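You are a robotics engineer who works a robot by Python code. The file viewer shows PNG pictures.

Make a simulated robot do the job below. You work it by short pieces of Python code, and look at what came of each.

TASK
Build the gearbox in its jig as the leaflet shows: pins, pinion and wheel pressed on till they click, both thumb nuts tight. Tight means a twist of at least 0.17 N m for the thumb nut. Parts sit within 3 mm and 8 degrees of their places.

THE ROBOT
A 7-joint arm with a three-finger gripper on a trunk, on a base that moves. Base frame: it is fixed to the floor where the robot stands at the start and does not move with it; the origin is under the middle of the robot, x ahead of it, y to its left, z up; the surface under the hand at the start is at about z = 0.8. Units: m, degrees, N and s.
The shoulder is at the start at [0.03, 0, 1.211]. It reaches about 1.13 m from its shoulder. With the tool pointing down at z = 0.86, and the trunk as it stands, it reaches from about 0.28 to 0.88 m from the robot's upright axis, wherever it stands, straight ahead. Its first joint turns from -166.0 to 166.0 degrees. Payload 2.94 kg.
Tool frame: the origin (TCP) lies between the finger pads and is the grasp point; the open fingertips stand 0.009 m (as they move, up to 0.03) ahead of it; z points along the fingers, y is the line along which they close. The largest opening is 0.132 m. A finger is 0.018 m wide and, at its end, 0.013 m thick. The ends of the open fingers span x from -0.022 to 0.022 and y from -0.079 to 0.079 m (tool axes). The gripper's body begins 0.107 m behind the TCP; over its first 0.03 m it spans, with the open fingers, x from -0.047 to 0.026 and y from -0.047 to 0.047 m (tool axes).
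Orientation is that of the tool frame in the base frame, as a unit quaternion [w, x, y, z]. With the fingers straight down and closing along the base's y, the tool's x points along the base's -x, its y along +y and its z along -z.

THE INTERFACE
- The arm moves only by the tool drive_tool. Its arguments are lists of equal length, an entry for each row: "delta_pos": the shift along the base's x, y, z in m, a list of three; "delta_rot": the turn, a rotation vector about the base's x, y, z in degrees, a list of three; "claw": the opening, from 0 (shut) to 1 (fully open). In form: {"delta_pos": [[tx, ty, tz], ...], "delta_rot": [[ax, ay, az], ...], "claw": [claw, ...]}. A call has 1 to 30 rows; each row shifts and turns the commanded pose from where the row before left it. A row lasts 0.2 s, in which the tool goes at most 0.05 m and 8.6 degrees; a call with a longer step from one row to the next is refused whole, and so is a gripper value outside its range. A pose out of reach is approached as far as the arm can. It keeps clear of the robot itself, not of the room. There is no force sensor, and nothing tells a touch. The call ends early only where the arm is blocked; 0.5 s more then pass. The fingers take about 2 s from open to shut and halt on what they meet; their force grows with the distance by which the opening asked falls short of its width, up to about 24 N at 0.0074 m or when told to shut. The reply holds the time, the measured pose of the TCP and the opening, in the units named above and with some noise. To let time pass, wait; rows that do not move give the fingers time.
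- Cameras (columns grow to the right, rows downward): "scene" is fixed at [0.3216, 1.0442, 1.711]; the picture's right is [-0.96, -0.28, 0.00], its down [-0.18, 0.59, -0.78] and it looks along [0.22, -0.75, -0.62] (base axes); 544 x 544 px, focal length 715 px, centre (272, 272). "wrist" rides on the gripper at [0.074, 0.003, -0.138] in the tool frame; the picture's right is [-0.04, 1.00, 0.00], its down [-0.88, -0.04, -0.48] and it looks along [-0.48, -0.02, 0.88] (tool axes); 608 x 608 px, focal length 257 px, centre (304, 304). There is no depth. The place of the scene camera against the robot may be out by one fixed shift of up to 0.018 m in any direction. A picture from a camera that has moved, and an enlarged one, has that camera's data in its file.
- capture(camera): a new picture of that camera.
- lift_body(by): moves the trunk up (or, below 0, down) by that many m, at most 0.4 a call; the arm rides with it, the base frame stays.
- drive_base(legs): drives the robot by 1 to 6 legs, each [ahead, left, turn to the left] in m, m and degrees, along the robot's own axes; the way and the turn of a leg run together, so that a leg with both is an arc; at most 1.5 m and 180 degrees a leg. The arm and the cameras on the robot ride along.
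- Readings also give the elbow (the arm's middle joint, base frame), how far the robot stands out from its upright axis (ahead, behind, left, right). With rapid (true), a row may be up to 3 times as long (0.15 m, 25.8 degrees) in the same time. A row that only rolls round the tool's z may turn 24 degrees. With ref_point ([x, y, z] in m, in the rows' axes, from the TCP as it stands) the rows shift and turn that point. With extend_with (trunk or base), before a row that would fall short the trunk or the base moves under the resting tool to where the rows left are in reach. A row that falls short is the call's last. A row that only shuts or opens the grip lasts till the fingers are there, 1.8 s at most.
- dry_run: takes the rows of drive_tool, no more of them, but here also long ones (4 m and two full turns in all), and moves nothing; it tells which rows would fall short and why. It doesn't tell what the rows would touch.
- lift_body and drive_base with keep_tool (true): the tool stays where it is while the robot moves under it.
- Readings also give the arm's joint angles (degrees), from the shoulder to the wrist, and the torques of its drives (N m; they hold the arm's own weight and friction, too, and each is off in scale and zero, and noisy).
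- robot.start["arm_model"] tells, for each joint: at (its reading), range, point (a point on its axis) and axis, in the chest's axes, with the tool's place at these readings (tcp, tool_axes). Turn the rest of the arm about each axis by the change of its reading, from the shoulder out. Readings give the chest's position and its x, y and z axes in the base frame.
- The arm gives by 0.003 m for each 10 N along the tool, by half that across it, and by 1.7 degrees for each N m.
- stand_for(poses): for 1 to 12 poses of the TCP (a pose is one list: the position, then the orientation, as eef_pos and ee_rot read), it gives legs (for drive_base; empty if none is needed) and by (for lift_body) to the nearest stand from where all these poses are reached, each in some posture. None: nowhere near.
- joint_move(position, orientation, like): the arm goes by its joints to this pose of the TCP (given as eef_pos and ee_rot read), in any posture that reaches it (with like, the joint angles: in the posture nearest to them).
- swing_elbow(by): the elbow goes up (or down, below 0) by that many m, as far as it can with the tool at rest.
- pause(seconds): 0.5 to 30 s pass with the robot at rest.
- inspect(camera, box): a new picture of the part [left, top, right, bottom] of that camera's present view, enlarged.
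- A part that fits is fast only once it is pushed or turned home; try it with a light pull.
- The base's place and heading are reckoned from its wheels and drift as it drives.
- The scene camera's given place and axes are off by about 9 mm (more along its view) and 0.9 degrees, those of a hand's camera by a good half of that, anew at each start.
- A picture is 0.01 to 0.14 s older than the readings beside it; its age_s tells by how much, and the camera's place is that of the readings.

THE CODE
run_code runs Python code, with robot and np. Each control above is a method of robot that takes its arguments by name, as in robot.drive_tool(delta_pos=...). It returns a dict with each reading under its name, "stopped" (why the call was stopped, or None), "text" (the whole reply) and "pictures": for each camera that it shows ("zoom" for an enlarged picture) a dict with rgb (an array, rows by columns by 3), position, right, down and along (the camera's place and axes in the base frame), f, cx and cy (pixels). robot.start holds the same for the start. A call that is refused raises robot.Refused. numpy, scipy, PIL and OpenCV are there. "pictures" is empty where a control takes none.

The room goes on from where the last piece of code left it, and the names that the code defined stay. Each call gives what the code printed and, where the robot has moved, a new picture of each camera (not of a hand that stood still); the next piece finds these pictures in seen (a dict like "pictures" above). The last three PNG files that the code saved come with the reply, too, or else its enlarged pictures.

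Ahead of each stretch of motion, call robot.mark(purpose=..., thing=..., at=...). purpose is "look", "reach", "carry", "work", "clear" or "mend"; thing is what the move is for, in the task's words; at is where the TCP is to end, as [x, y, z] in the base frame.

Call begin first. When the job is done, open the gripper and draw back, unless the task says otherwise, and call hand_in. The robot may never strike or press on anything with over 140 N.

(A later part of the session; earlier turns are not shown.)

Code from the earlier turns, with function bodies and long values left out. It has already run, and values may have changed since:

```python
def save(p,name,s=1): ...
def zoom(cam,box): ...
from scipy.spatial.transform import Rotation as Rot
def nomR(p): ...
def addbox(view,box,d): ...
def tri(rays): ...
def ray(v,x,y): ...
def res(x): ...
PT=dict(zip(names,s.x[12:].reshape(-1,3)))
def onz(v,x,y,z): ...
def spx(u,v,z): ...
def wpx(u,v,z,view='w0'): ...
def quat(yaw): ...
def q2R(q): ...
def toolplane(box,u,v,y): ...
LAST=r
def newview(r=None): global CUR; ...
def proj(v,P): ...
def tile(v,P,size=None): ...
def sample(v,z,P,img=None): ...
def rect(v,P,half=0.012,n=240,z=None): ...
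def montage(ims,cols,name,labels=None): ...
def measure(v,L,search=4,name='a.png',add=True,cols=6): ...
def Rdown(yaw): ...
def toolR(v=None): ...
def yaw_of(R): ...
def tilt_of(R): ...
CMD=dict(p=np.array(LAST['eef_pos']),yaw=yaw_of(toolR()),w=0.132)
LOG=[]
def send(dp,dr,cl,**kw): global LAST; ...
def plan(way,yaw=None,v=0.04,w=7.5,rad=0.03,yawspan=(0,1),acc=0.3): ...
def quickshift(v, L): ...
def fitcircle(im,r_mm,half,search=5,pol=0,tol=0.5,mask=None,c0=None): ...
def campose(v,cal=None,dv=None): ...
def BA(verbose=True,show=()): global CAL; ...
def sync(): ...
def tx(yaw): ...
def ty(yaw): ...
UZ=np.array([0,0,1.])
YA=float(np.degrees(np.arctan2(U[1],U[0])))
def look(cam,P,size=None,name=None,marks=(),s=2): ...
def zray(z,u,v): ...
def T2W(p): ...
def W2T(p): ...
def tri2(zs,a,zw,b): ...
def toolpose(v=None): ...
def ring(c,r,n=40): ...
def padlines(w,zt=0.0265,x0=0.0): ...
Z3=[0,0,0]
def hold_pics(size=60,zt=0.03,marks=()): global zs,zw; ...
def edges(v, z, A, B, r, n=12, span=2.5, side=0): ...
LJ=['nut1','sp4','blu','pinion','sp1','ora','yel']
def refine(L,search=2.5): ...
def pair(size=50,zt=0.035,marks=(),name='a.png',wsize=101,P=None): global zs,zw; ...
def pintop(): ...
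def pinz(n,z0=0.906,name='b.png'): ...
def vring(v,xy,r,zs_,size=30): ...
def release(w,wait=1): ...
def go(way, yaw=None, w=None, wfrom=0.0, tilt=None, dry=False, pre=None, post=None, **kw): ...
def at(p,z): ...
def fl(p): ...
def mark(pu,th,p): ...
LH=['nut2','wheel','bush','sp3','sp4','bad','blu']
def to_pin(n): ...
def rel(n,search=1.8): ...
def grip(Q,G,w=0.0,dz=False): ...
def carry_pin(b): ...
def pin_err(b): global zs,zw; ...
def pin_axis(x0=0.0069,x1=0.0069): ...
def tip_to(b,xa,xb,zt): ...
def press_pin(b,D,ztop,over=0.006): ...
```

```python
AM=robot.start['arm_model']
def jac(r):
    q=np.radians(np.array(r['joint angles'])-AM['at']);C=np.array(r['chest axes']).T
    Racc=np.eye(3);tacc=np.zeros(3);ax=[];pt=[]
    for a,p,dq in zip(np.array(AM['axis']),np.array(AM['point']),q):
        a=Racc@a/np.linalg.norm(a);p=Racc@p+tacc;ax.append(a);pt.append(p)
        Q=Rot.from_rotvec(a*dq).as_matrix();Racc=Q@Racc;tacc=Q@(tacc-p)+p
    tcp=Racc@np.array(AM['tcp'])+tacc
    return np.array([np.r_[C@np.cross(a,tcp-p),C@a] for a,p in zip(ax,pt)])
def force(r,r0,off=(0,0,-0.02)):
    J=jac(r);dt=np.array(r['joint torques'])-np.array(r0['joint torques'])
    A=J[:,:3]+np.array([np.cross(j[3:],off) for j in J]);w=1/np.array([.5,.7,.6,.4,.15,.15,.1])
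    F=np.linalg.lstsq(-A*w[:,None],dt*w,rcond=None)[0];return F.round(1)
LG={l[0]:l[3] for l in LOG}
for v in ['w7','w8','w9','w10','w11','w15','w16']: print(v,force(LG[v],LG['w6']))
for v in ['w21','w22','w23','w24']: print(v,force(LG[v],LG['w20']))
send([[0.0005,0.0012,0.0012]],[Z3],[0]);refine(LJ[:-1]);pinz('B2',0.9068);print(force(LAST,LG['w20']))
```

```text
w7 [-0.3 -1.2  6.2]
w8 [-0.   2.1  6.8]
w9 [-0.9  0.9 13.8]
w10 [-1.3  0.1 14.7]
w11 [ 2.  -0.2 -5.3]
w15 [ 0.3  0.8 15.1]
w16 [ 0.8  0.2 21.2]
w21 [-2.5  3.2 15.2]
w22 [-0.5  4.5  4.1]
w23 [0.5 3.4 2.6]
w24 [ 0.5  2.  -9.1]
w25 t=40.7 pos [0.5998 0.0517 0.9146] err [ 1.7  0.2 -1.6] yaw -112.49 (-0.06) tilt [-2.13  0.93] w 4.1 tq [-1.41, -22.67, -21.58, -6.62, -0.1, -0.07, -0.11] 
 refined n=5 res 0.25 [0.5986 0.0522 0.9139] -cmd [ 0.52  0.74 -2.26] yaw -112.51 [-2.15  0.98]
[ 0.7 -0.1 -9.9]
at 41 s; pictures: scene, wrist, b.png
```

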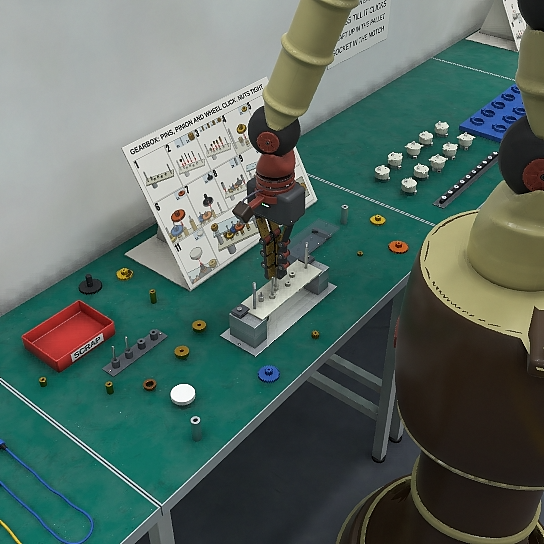

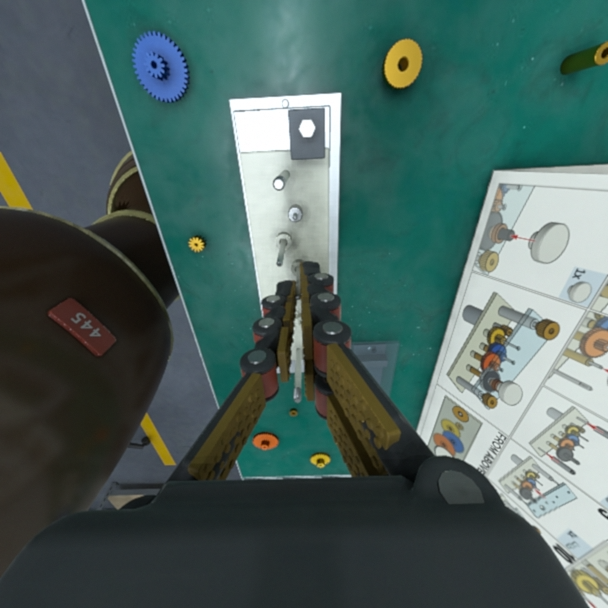

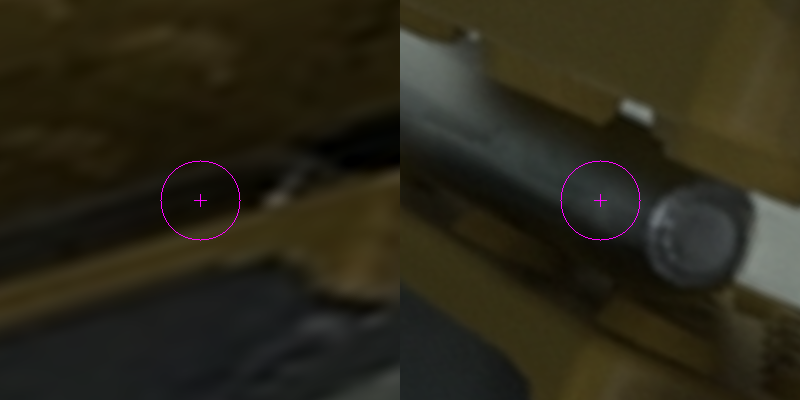

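```python
mark('mend','pin',CMD['p']+0.008*UZ)
send([[0.0,0.0,0.003],[0.0,0.0,0.003],[0,0,0.002]],[Z3]*3,[0]*3);refine(LJ[:-1]);print(force(LAST,LG['w20']))
xa,xb=pin_axis(.0073,.0081);D=tip_to('B2',xa,xb,.0532)
```

```text
w26 t=42.2 pos [0.5981 0.052  0.9257] err [0.  0.5 1.5] yaw -112.44 (-0.01) tilt [-2.06  0.97] w 4.1 tq [-1.49, -19.19, -18.51, -5.14, -0.15, -0.25, -0.05] 
 refined n=6 res 1.24 [0.5975 0.0531 0.924 ] -cmd [-0.62  1.69 -0.19] yaw -112.43 [-2.05  0.9 ]
[ 0.3  0.1 -0.6]
pin x at z=33: 7.58, z=50: 8.79
to hole [ 1.0159 -0.8347 -4.4839]
at 42 s; pictures: scene, wrist, a.png
```

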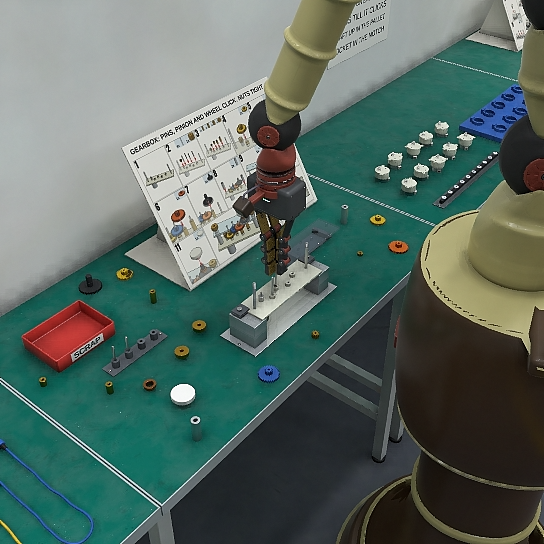

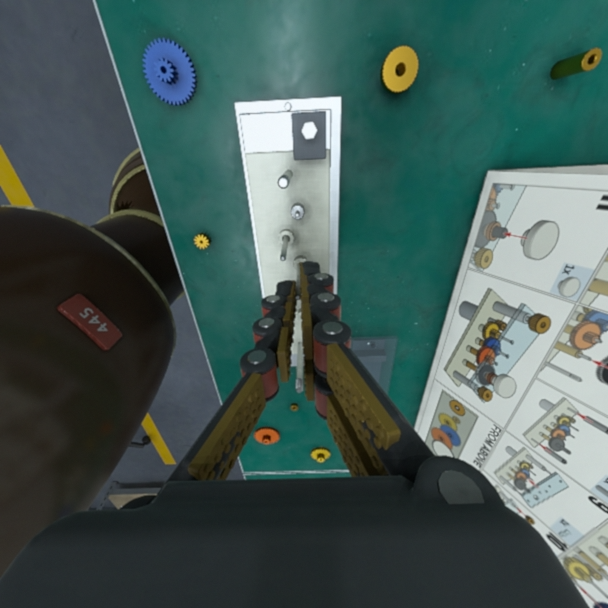

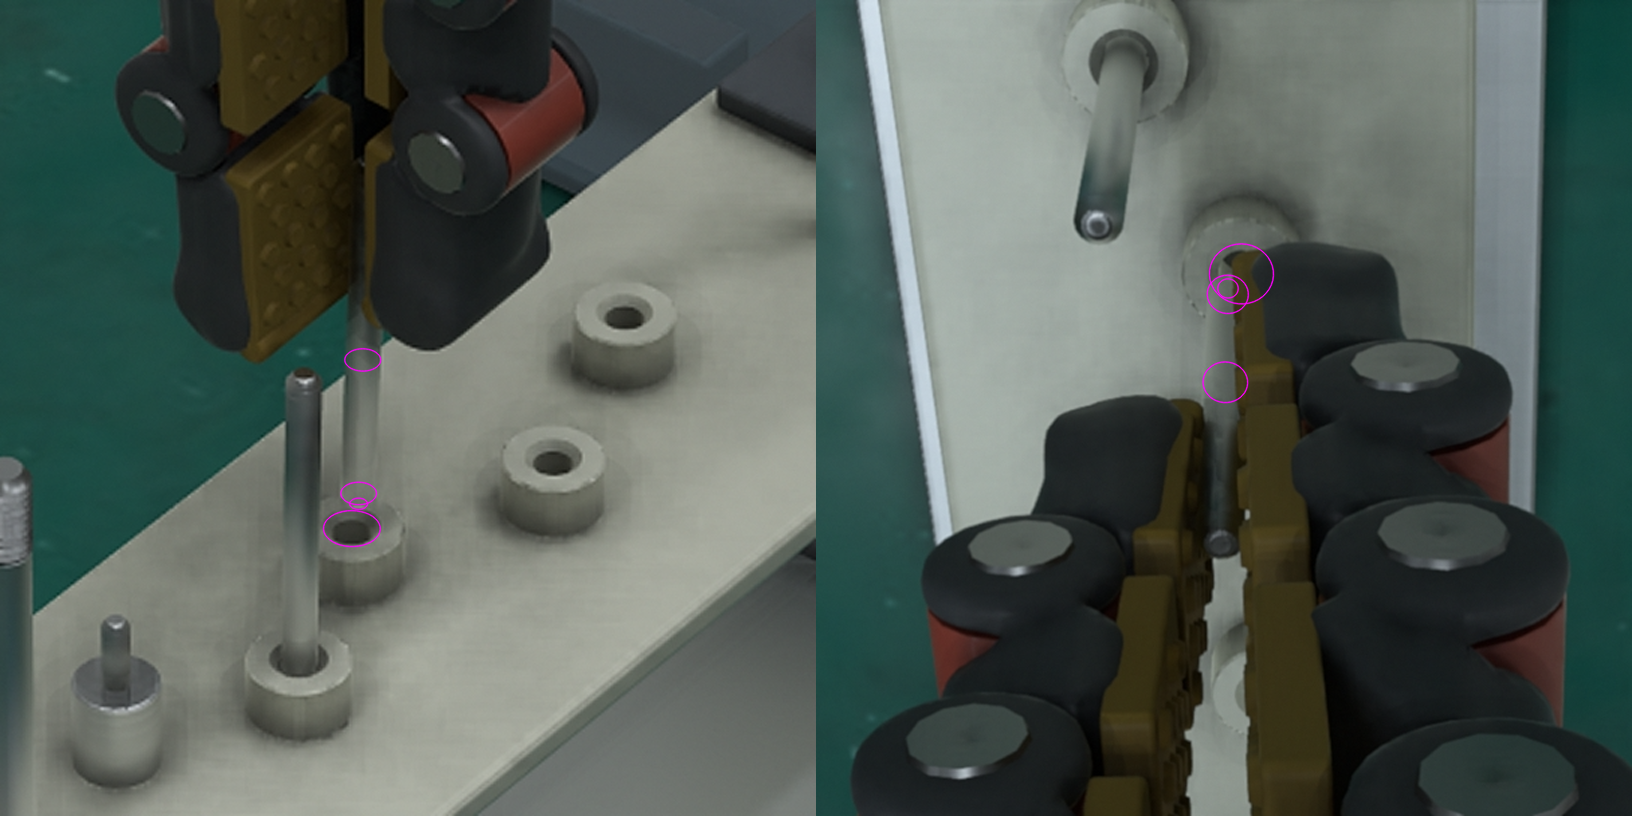

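```python
def aim(pT,W,axT=None):
    # shift and turn that put tool point pT at W with tool direction axT straight down
    p,R=toolpose();rv=np.zeros(3)
    if axT is not None:
        a=R@(np.array(axT)/np.linalg.norm(axT));c=np.cross(a,-UZ);rv=c/max(np.linalg.norm(c),1e-9)*np.arcsin(np.linalg.norm(c))
    R2=Rot.from_rotvec(rv).as_matrix()@R
    return np.array(W)-R2@np.array(pT)-p,np.degrees(rv)
tipT=np.array([xb+(xb-xa)*3.2/17,.00087,.0532]);axT=[xb-xa,0,.017]
sync();dp,rv=aim(tipT,PT['B2']+0.0005*UZ,axT);print(dp*1e3,rv)
send([at(dp,0)*.6,at(dp,0)*.4+dp[2]*.4*UZ,dp[2]*.6*UZ],[rv*.6,rv*.4,Z3],[0]*3);refine(LJ[:-1]);REF=LAST
xa,xb=pin_axis(.0076,.0088);D=tip_to('B2',xa,xb,.0532)
```

```text
[ 1.6166  0.7479 -3.7928] [-1.6913  0.642   0.    ]
w27 t=43.2 pos [0.5999 0.0532 0.9209] err [ 0.8 -0.7  0.7] yaw -112.52 (-0.10) tilt [-4.06  1.76] w 4.1 tq [-1.38, -19.66, -18.67, -4.99, -0.07, -0.2, -0.18] 
 refined n=6 res 1.14 [0.5992 0.0538 0.9209] -cmd [ 0.16 -0.06  0.73] yaw -112.55 [-4.1   1.66]
pin x at z=33: 9.76, z=50: 11.44
to hole [-1.111  -2.1231 -0.9823]
at 43 s; pictures: scene, wrist, a.png
```

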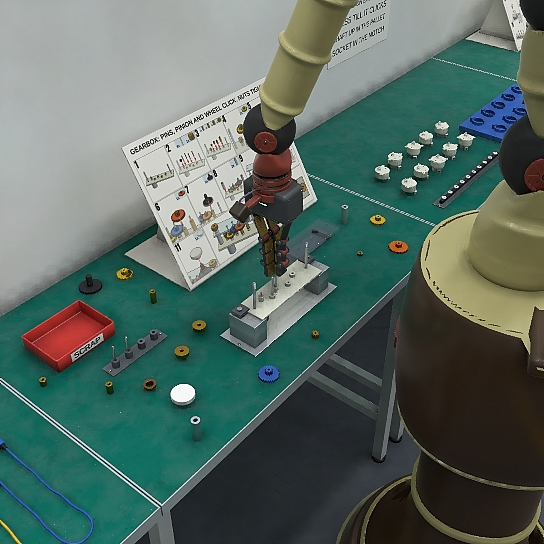

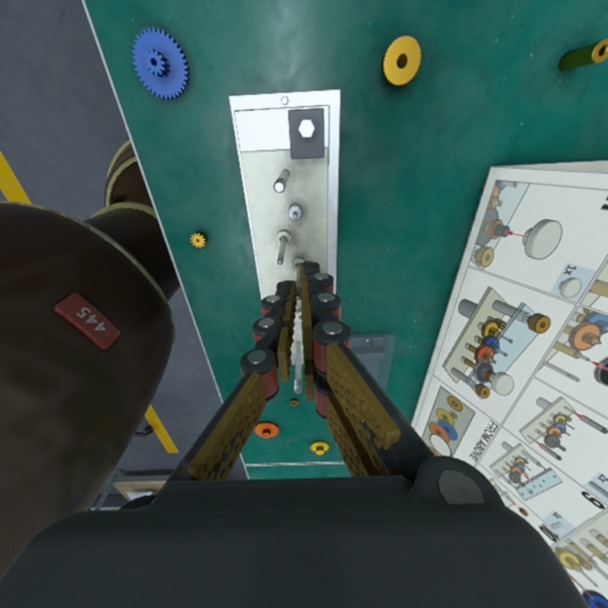

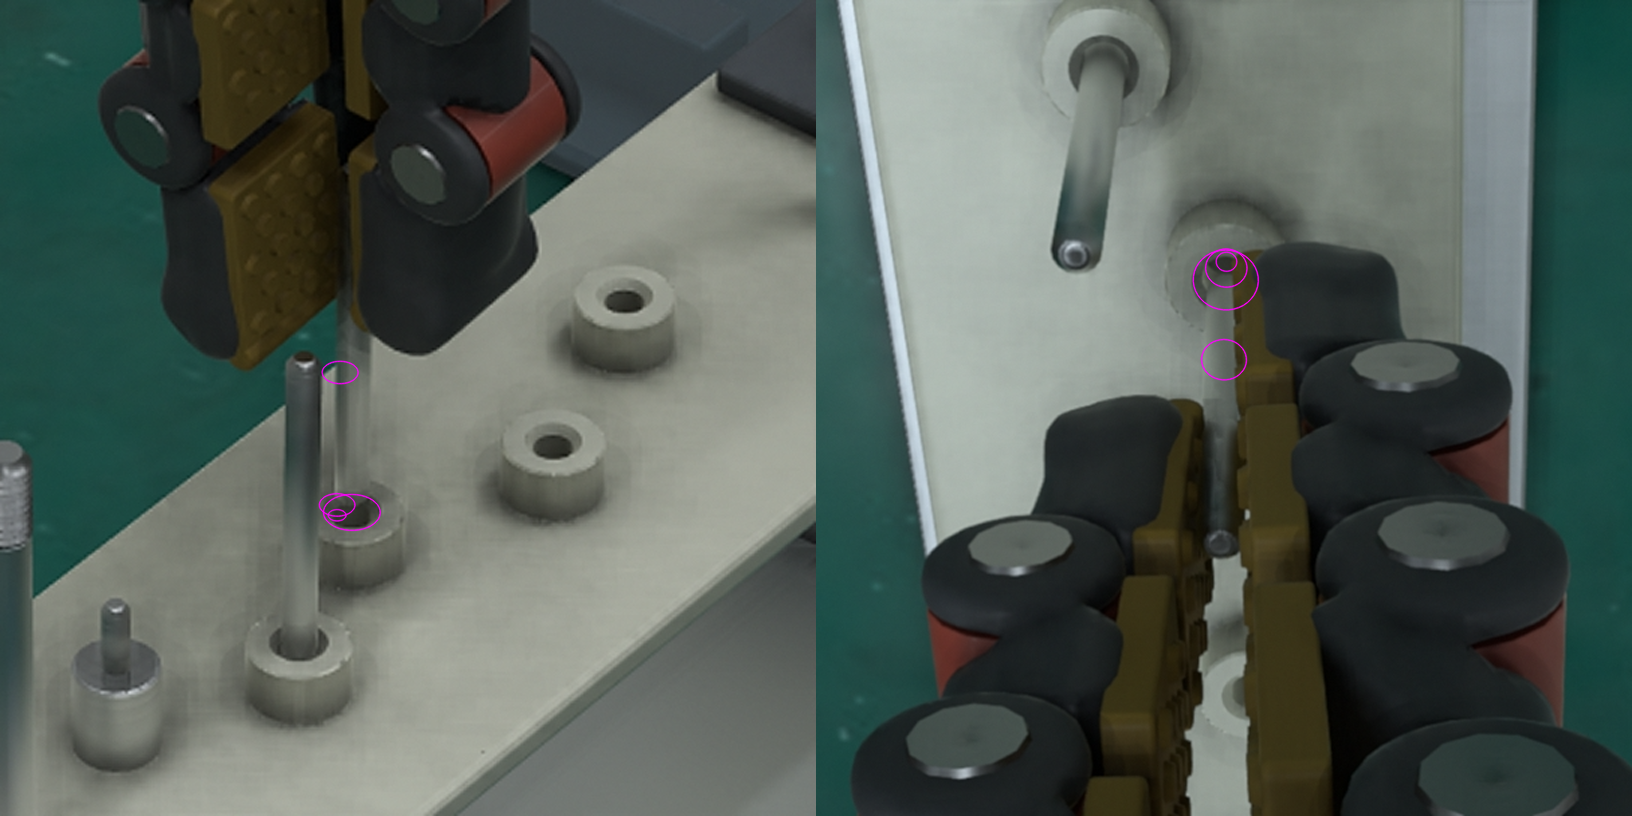

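```python
print((PT['B2']-T2W(tipT))*1e3)
mark('work','pin',CMD['p']-0.007*UZ)
send([-0.0024*UZ]*4,[Z3]*4,[0]*4);refine(LJ[:-1]);print(force(LAST,REF));pinz('B2',0.9068);pair()
```

```text
[-0.0638  0.3989 -1.1933]
w28 t=44.3 pos [0.6006 0.0545 0.9137] err [1.5 0.6 3.1] yaw -112.51 (-0.08) tilt [-4.15  1.79] w 4.1 tq [-2.0, -16.32, -16.69, -4.88, 0.04, -0.76, -0.11] 
 refined n=5 res 0.25 [0.5996 0.0543 0.9132] -cmd [0.54 0.38 2.61] yaw -112.48 [-4.12  1.83]
[-1.7 -1.   8.3]
at 44 s; pictures: scene, wrist, b.png, a.png
```

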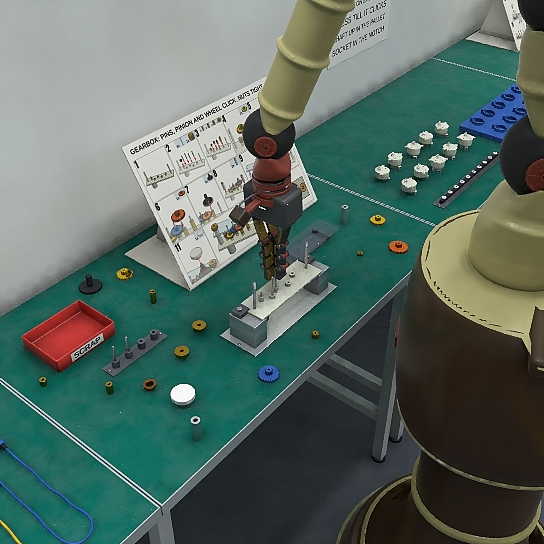

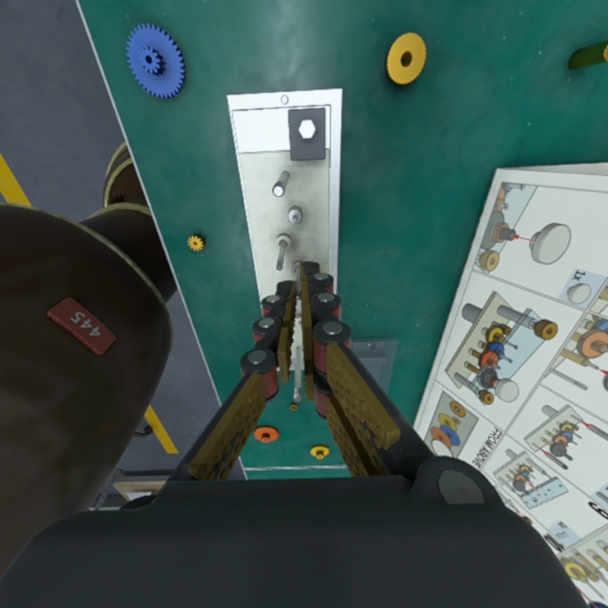

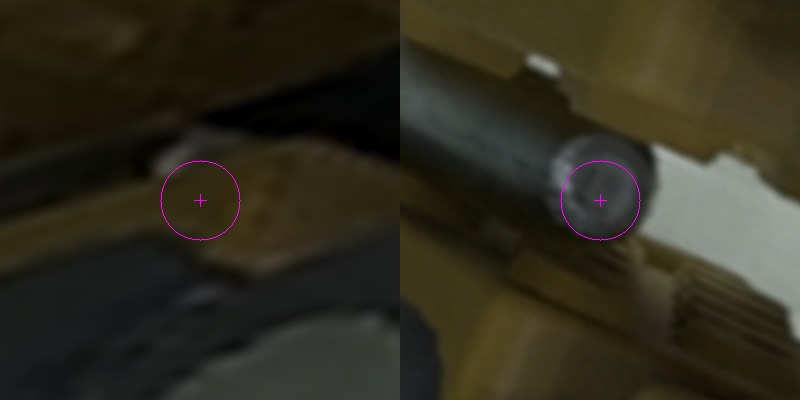

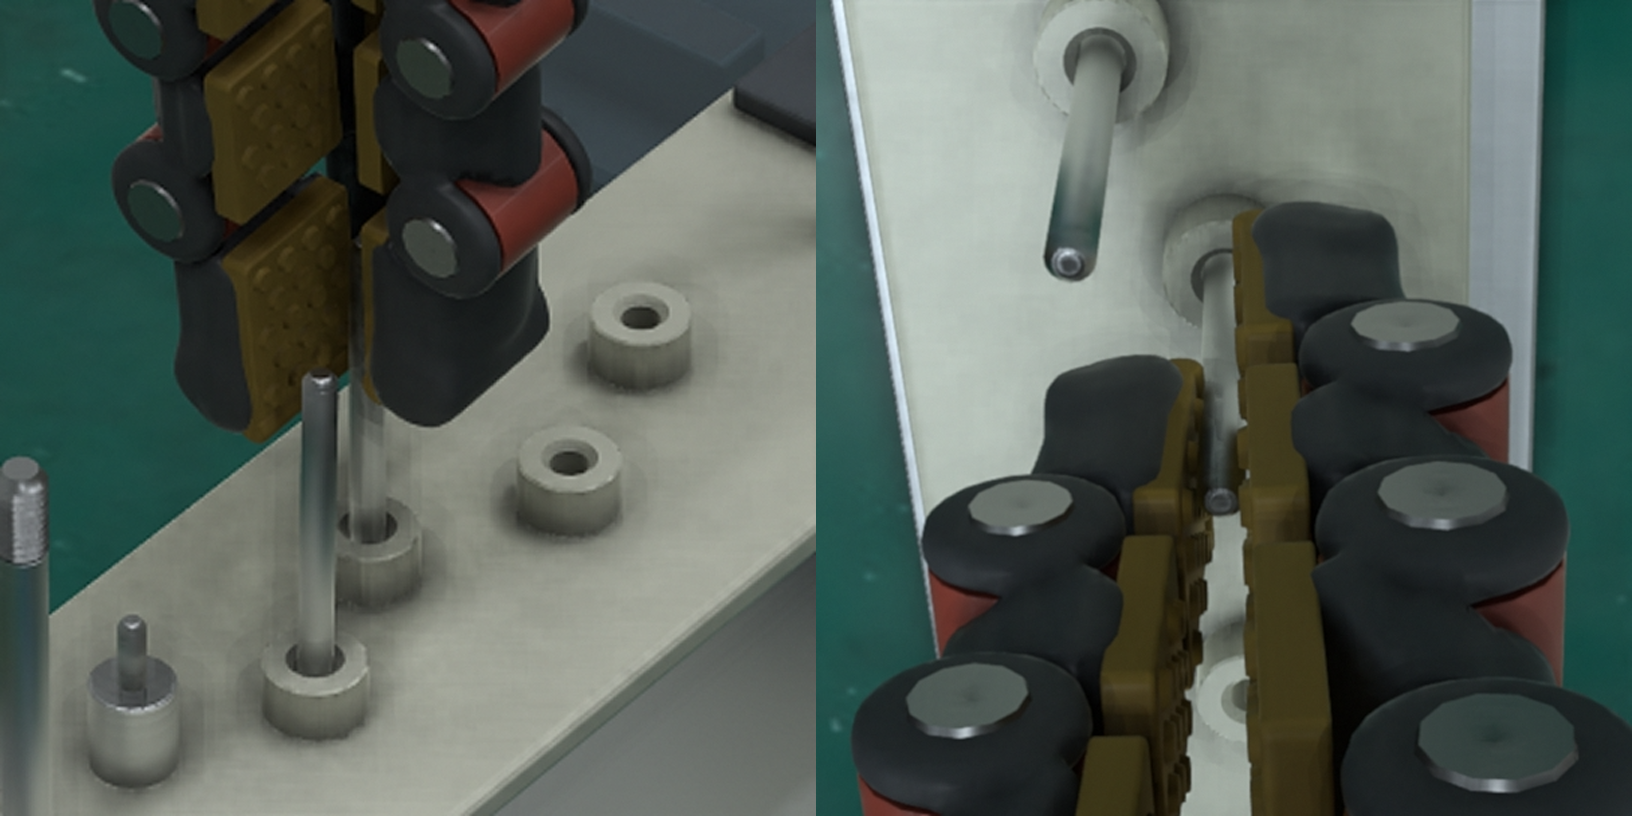

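```python
send([-0.002*UZ]*2,[Z3]*2,[0]*2);refine(LJ[:-1]);print(force(LAST,REF));pinz('B2',0.9068)
```

```text
w29 t=44.8 pos [0.6001 0.0532 0.9122] err [ 1.  -0.7  5.6] yaw -112.47 (-0.05) tilt [-4.13  1.61] w 4.1 tq [-1.64, -14.03, -14.3, -3.7, 0.17, -0.62, -0.15] 
 refined n=5 res 0.40 [0.5994 0.0543 0.9122] -cmd [0.28 0.39 5.6 ] yaw -112.46 [-4.1   1.63]
[-1.2 -0.8 13.6]
at 45 s; pictures: scene, wrist, b.png
```

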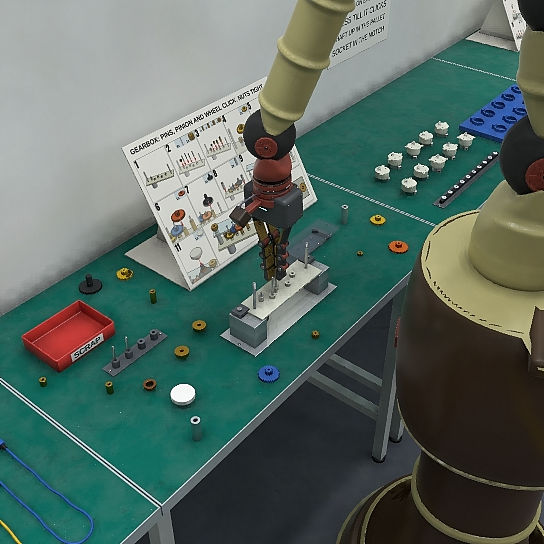

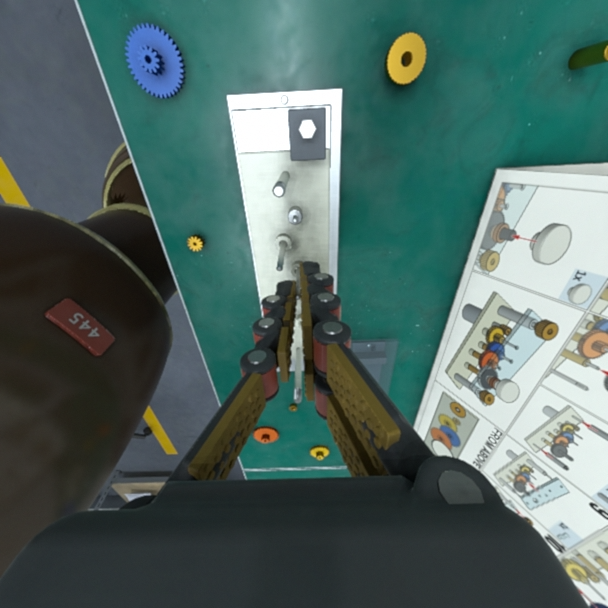

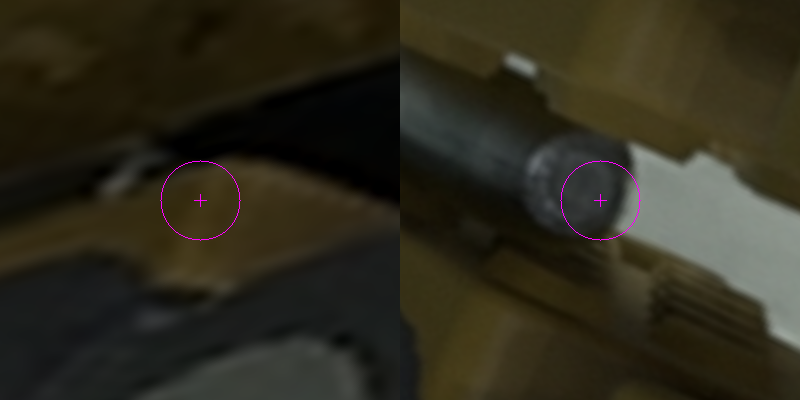

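```python
send([0.0045*UZ]*2,[Z3]*2,[0]*2);refine(LJ[:-1]);print(force(LAST,REF));pinz('B2',0.9068)
```

```text
w30 t=45.7 pos [0.5997 0.0538 0.9129] err [ 0.6 -0.1 -2.7] yaw -112.62 (-0.19) tilt [-4.13  1.57] w 4.1 tq [-1.18, -21.8, -19.96, -4.34, -0.1, 0.72, -0.16] 
 refined n=5 res 0.66 [0.5989 0.0544 0.9133] -cmd [-0.23  0.51 -2.27] yaw -112.52 [-4.1   1.53]
[ 3.   0.3 -7.7]
at 46 s; pictures: scene, wrist, b.png
```

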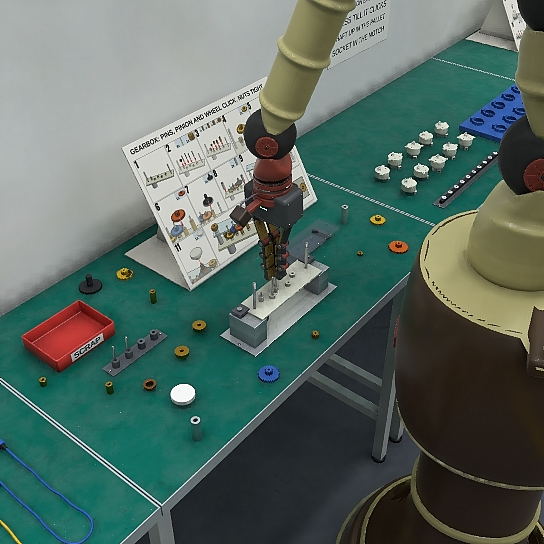

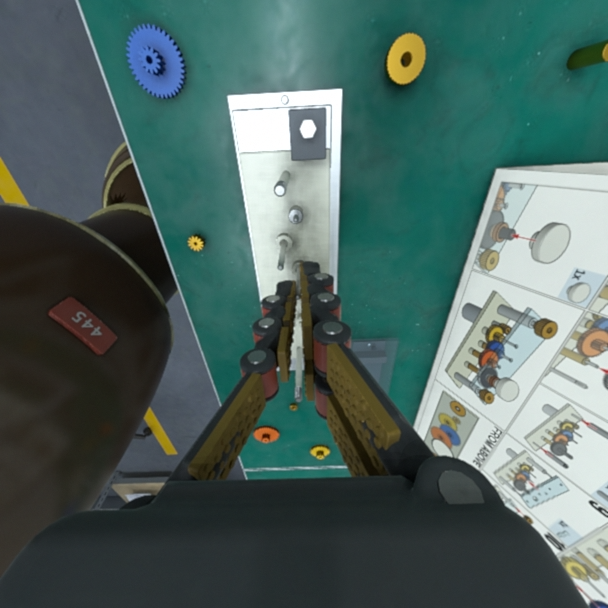

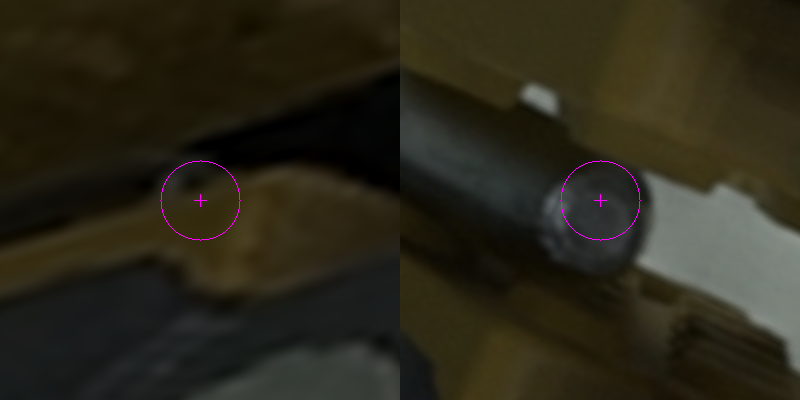

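```python
send([-0.003*UZ+[0.0001,0,0]]*3,[Z3]*3,[0]*3);refine(LJ[:-1]);print(force(LAST,REF));pinz('B2',0.9068)
```

```text
w31 t=46.5 pos [0.5996 0.054  0.9113] err [0.2 0.1 4.7] yaw -112.49 (-0.07) tilt [-4.06  1.7 ] w 4.1 tq [-1.61, -14.32, -15.03, -3.87, 0.16, -0.68, -0.17] 
 refined n=5 res 0.44 [0.5995 0.0545 0.9122] -cmd [0.1  0.59 5.54] yaw -112.53 [-4.09  1.7 ]
[-1.4 -0.8 12.6]
at 47 s; pictures: scene, wrist, b.png
```

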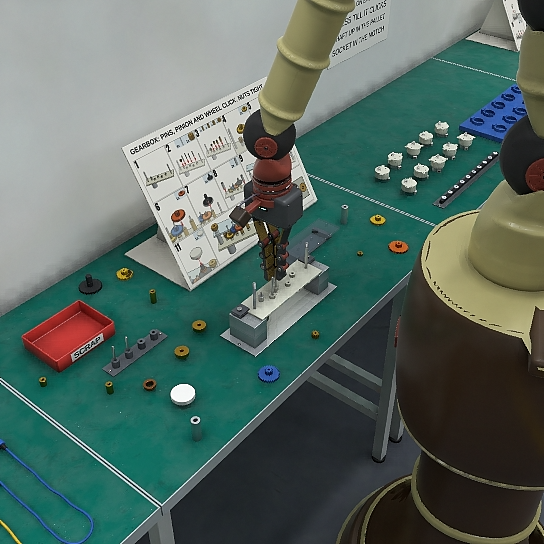

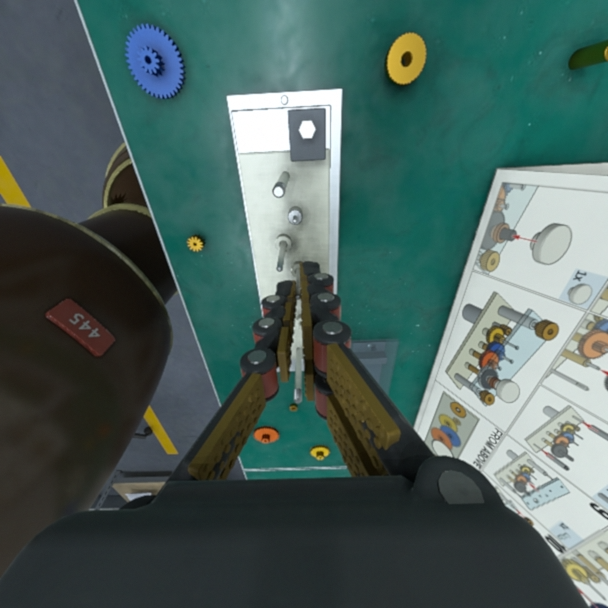

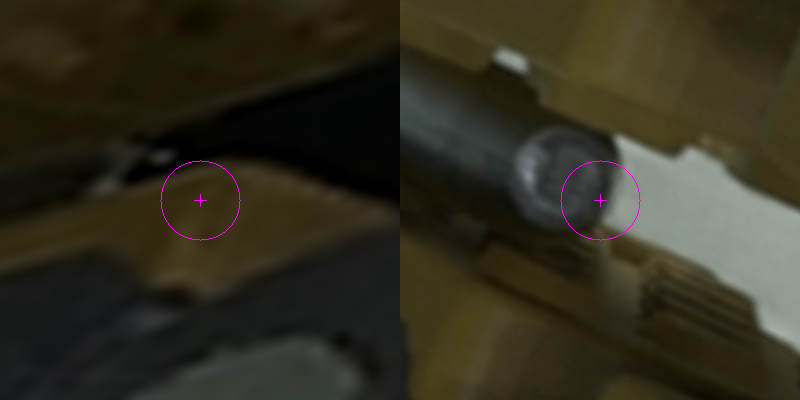

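```python
send([0.005*UZ],[Z3],[0]);
GB=np.array([-0.0063,0.00087,0.0072])
T1=PT['T1']+[-0.0004,-0.0002,0];t=T1-Rdown(YA)@GB
mark('work','pin',t)
tl=-tilt_of(toolpose()[1]);sync()
go([at(CMD['p'],0.943),at(t,0.943),t],pre=0.012,tilt=tl,yaw=YA,v=0.02,rad=0.008)
refine(LJ[:-1]);REF=LAST;print(W2T(T1)*1e3)
PT['T2']=at(PT['B2'],0.9068)
montage([rect(v,PT[n],.005,400) for n in ['T1','T2'] for v in ['S',CUR]],4,'b.png');pair(zt=.02)
```

```text
w32 t=46.9 pos [0.5997 0.0539 0.9113] err [ 0.3  0.  -0.3] yaw -112.53 (-0.10) tilt [-3.87  1.63] w 4.1 tq [-0.95, -19.52, -18.72, -5.05, -0.41, 0.1, -0.06] 
w33 t=49.3 pos [0.6029 0.088  0.9151] err [ 0.8 -0.3  1.1] yaw -112.53 (-0.18) tilt [-0.14 -0.24] w 11.7 tq [-0.88, -18.75, -18.78, -5.48, 0.01, -0.39, -0.12] 
 refined n=6 res 0.35 [0.6028 0.0884 0.9156] -cmd [0.65 0.09 1.6 ] yaw -112.54 [-0.17 -0.18]
[-6.6215  0.2877  8.8089]
at 49 s; pictures: scene, wrist, b.png, a.png
```

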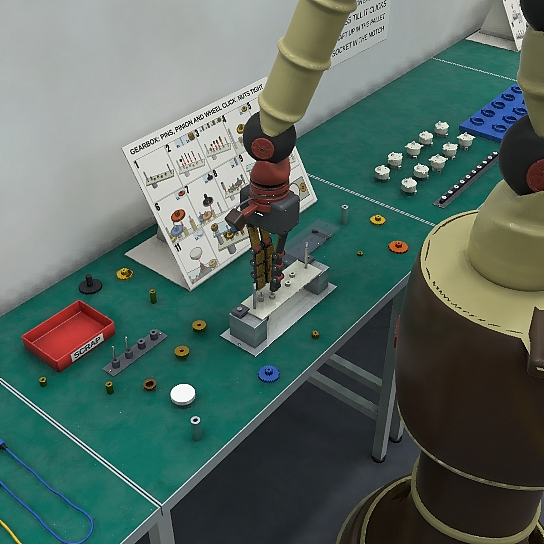

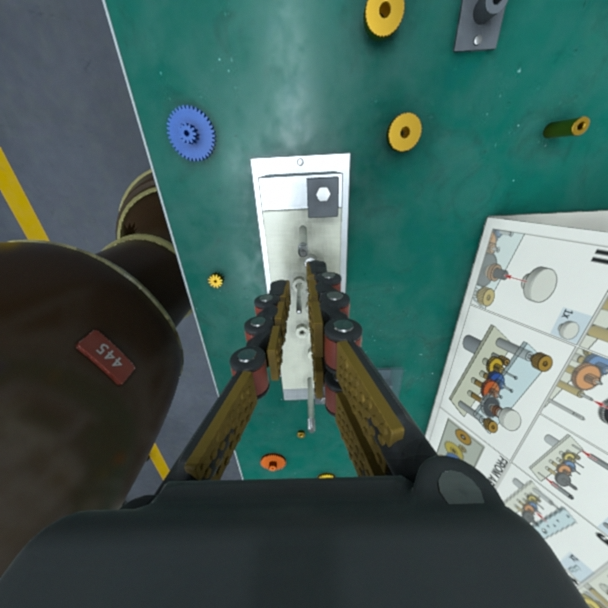

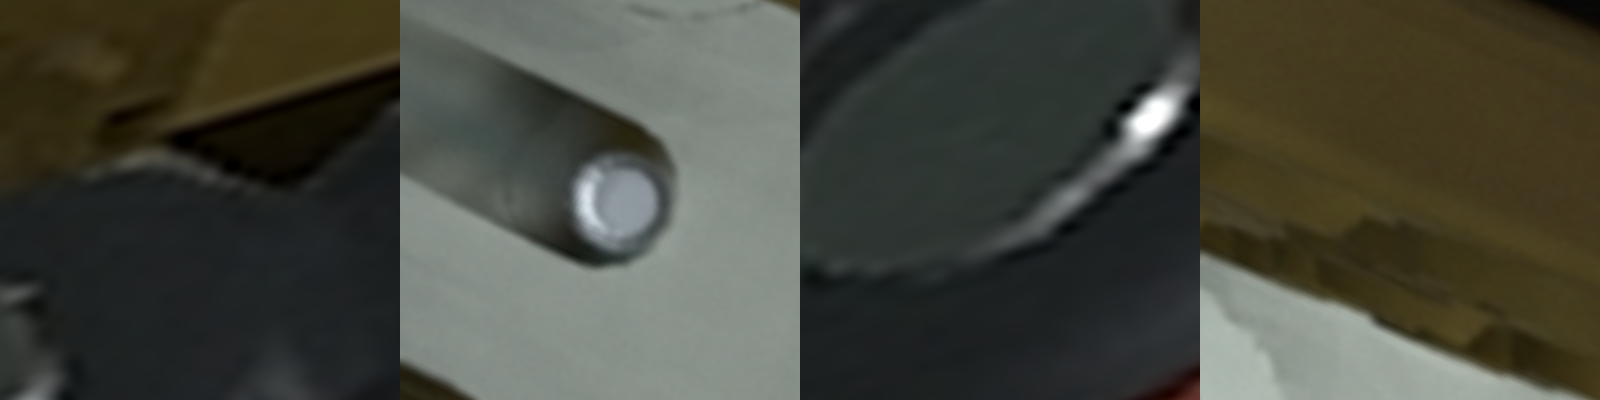

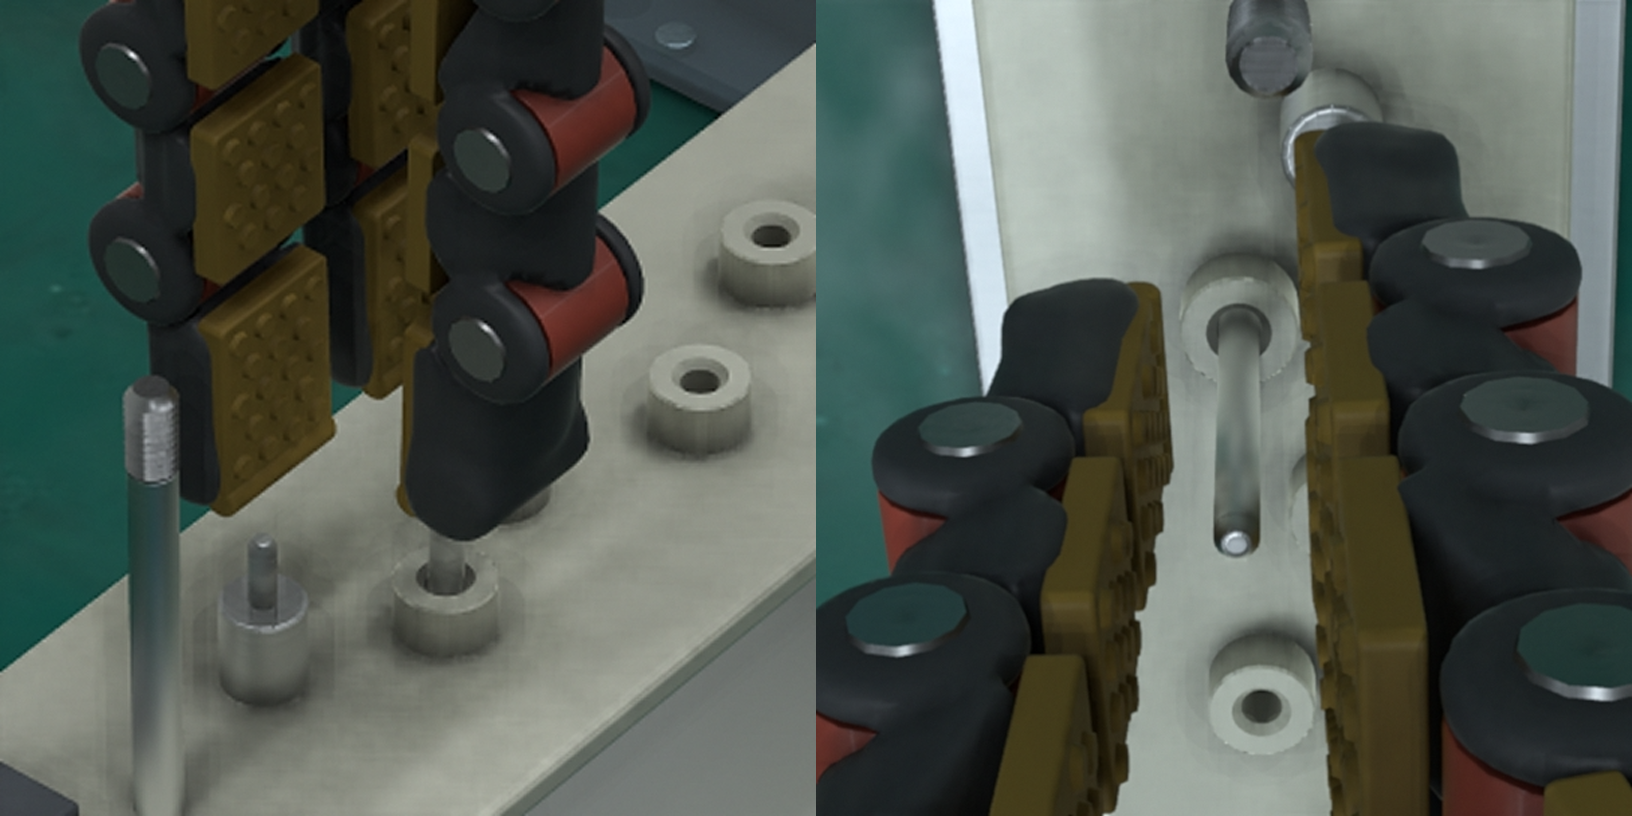

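```python
z0=toolpose()[0][2]
send([Z3,Z3,0.002*UZ,0.0019*UZ],[Z3]*4,[0]*4);p=refine(LJ[:-1]);print(force(LAST,REF),'rise',(p[2]-z0)*1e3);pinz('B1',0.9068)
```

```text
w34 t=51.0 pos [0.6027 0.0881 0.9152] err [ 0.6 -0.2 -2.7] yaw -112.53 (-0.18) tilt [-0.2  -0.14] w 4.2 tq [-1.49, -22.69, -22.02, -6.32, 0.14, -0.37, -0.15] 
 refined n=6 res 0.73 [0.6025 0.0885 0.9156] -cmd [ 0.37  0.17 -2.34] yaw -112.53 [-0.2  -0.09]
[ 0.5 -1.4 -9. ] rise -0.03771964274912332
at 51 s; pictures: scene, wrist, b.png
```

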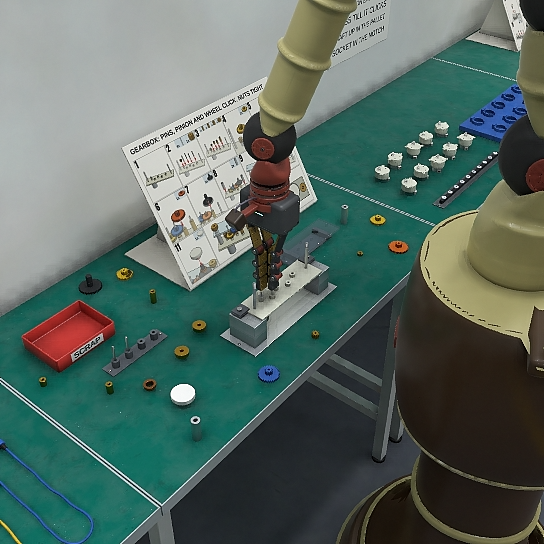

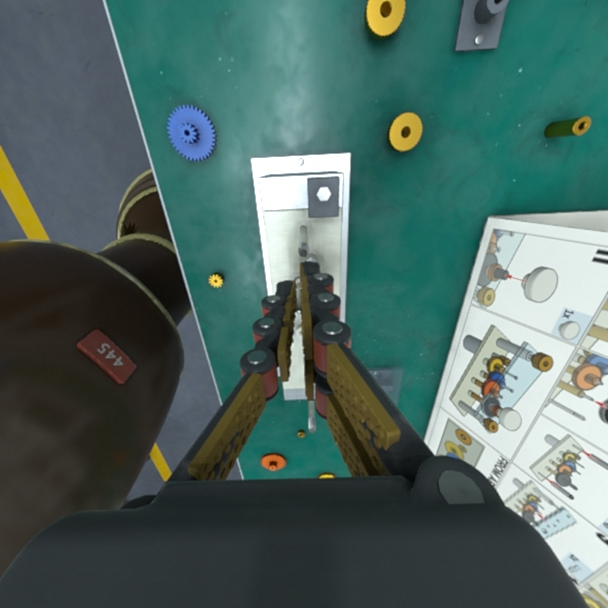

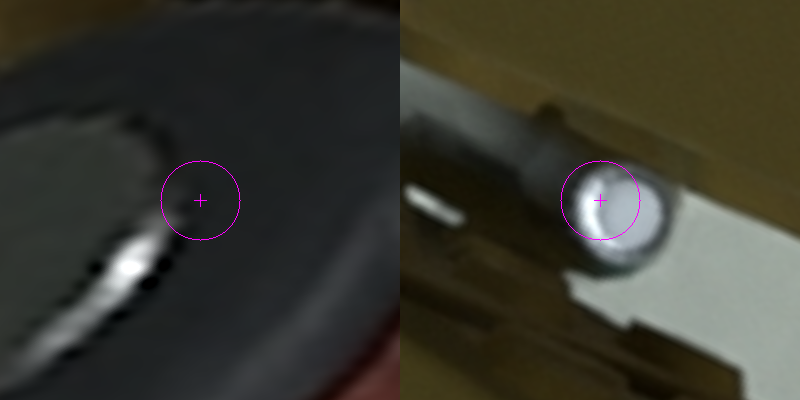

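```python
send([0.0012*UZ],[Z3],[0]);p=refine(LJ[:-1]);print(force(LAST,REF),'rise',(p[2]-z0)*1e3);pinz('B1',0.9068)
```

```text
w35 t=51.6 pos [0.6031 0.0879 0.9181] err [ 1.  -0.4 -1. ] yaw -112.58 (-0.23) tilt [-0.2  -0.02] w 4.2 tq [-1.8, -22.78, -22.17, -6.7, 0.02, -0.27, -0.15] 
 refined n=6 res 0.66 [0.6025 0.0887 0.9174] -cmd [ 0.36  0.37 -1.66] yaw -112.55 [-0.18 -0.15]
[ 0.7 -1.4 -9.9] rise 1.842134325826028
at 52 s; pictures: scene, wrist, b.png
```

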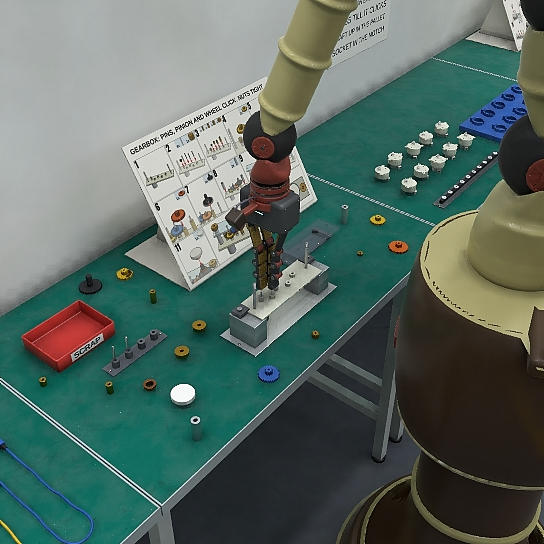

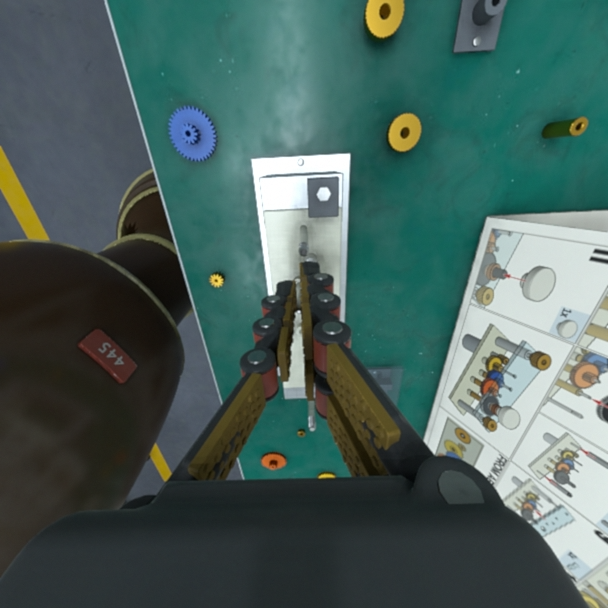

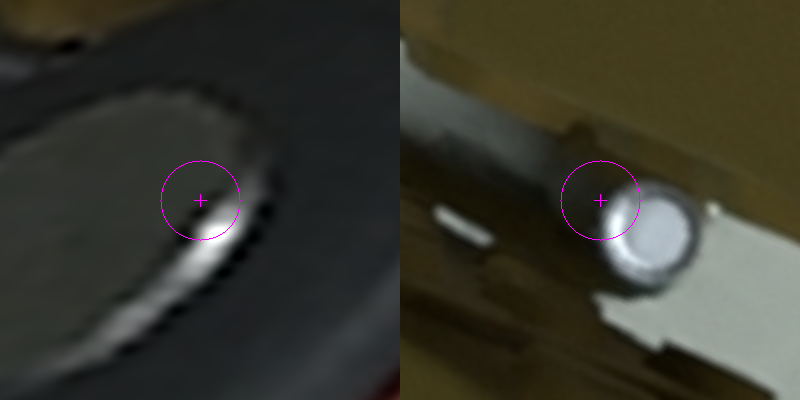

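```python
send([-0.0034*UZ]*3,[Z3]*3,[0]*3);p=refine(LJ[:-1]);print(force(LAST,REF),'rise',(p[2]-z0)*1e3);z1=p[2];pinz('B1',0.9068,'a.png')
send([0.0045*UZ,0.0035*UZ],[Z3]*2,[0]*2);p=refine(LJ[:-1]);print(force(LAST,REF),'rise',(p[2]-z1)*1e3);pinz('B1',0.9068)
```

```text
w36 t=52.5 pos [0.6051 0.0885 0.9153] err [3.  0.2 6.4] yaw -112.55 (-0.20) tilt [-0.22  0.09] w 4.2 tq [-0.33, -13.77, -14.9, -5.14, -0.31, -1.48, -0.07] 
 refined n=6 res 0.48 [0.6035 0.0884 0.9148] -cmd [1.37 0.13 5.94] yaw -112.57 [-0.2   0.01]
[-3.9  2.  15.5] rise -0.7596692001887728
w37 t=53.2 pos [0.6042 0.0881 0.9157] err [ 2.1 -0.2 -1.2] yaw -112.59 (-0.24) tilt [0.12 0.05] w 4.2 tq [-0.44, -22.08, -21.27, -6.58, -0.15, -0.32, -0.12] 
 refined n=6 res 0.44 [0.6029 0.0884 0.9151] -cmd [ 0.78  0.1  -1.77] yaw -112.53 [ 0.   -0.07]
[ 0.4  1.3 -7.7] rise 0.28724288868420267
at 53 s; pictures: scene, wrist, a.png, b.png
```

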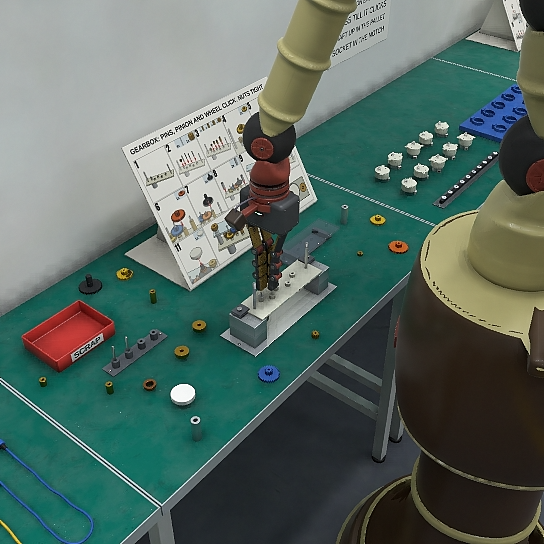

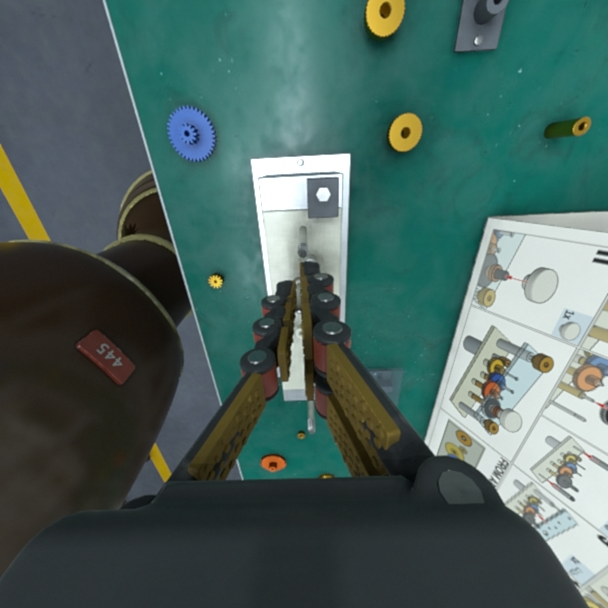

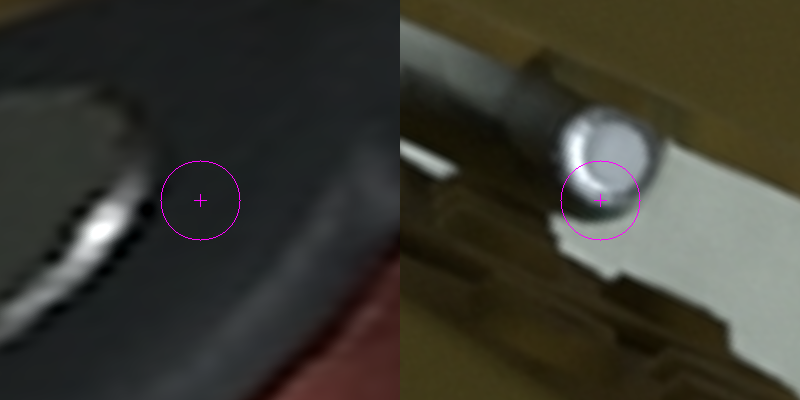

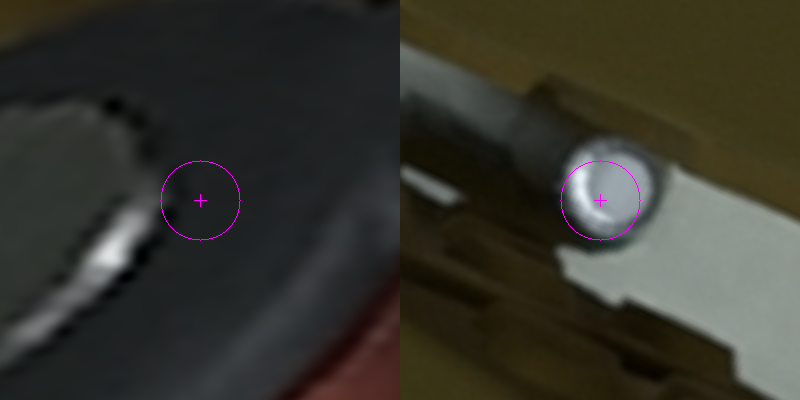

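```python
CMD['p']=CMD['p']+[0.0005,0.0002,0.0011];CMD['yaw']=-112.53
GP=np.array([0.0069,0.00087,0.0072])
def to_pin(n):
    t=PT[n]-Rdown(YA)@GP
    mark('reach','pin',t)
    go([at(CMD['p'],0.965),at(t,0.95),t],pre=0.012,w=0.016,wfrom=.3,rad=0.03,yaw=YA)
    refine(LH);Q=rel(n);print('pin in tool',W2T(Q)*1e3);return Q
Q=to_pin('p3');pair(zt=.025,marks=[Q])
montage([rect('S',PT[n],.005,400) for n in ['T1','T2']],2,'b.png')
```

```text
w38 t=56.7 pos [0.8117 0.2402 0.8569] err [ 0.4 -0.2 -1.8] yaw -112.52 (-0.17) tilt [-0.18 -0.04] w 15.9 tq [-1.16, -33.23, -23.61, -8.06, -0.07, -0.35, -0.09] 
 refined n=6 res 1.35 [0.8123 0.2403 0.857 ] -cmd [ 0.95 -0.17 -1.74] yaw -112.54 [-0.24 -0.08]
pin in tool [6.8768 0.1399 5.4387]
at 57 s; pictures: scene, wrist, a.png, b.png
```

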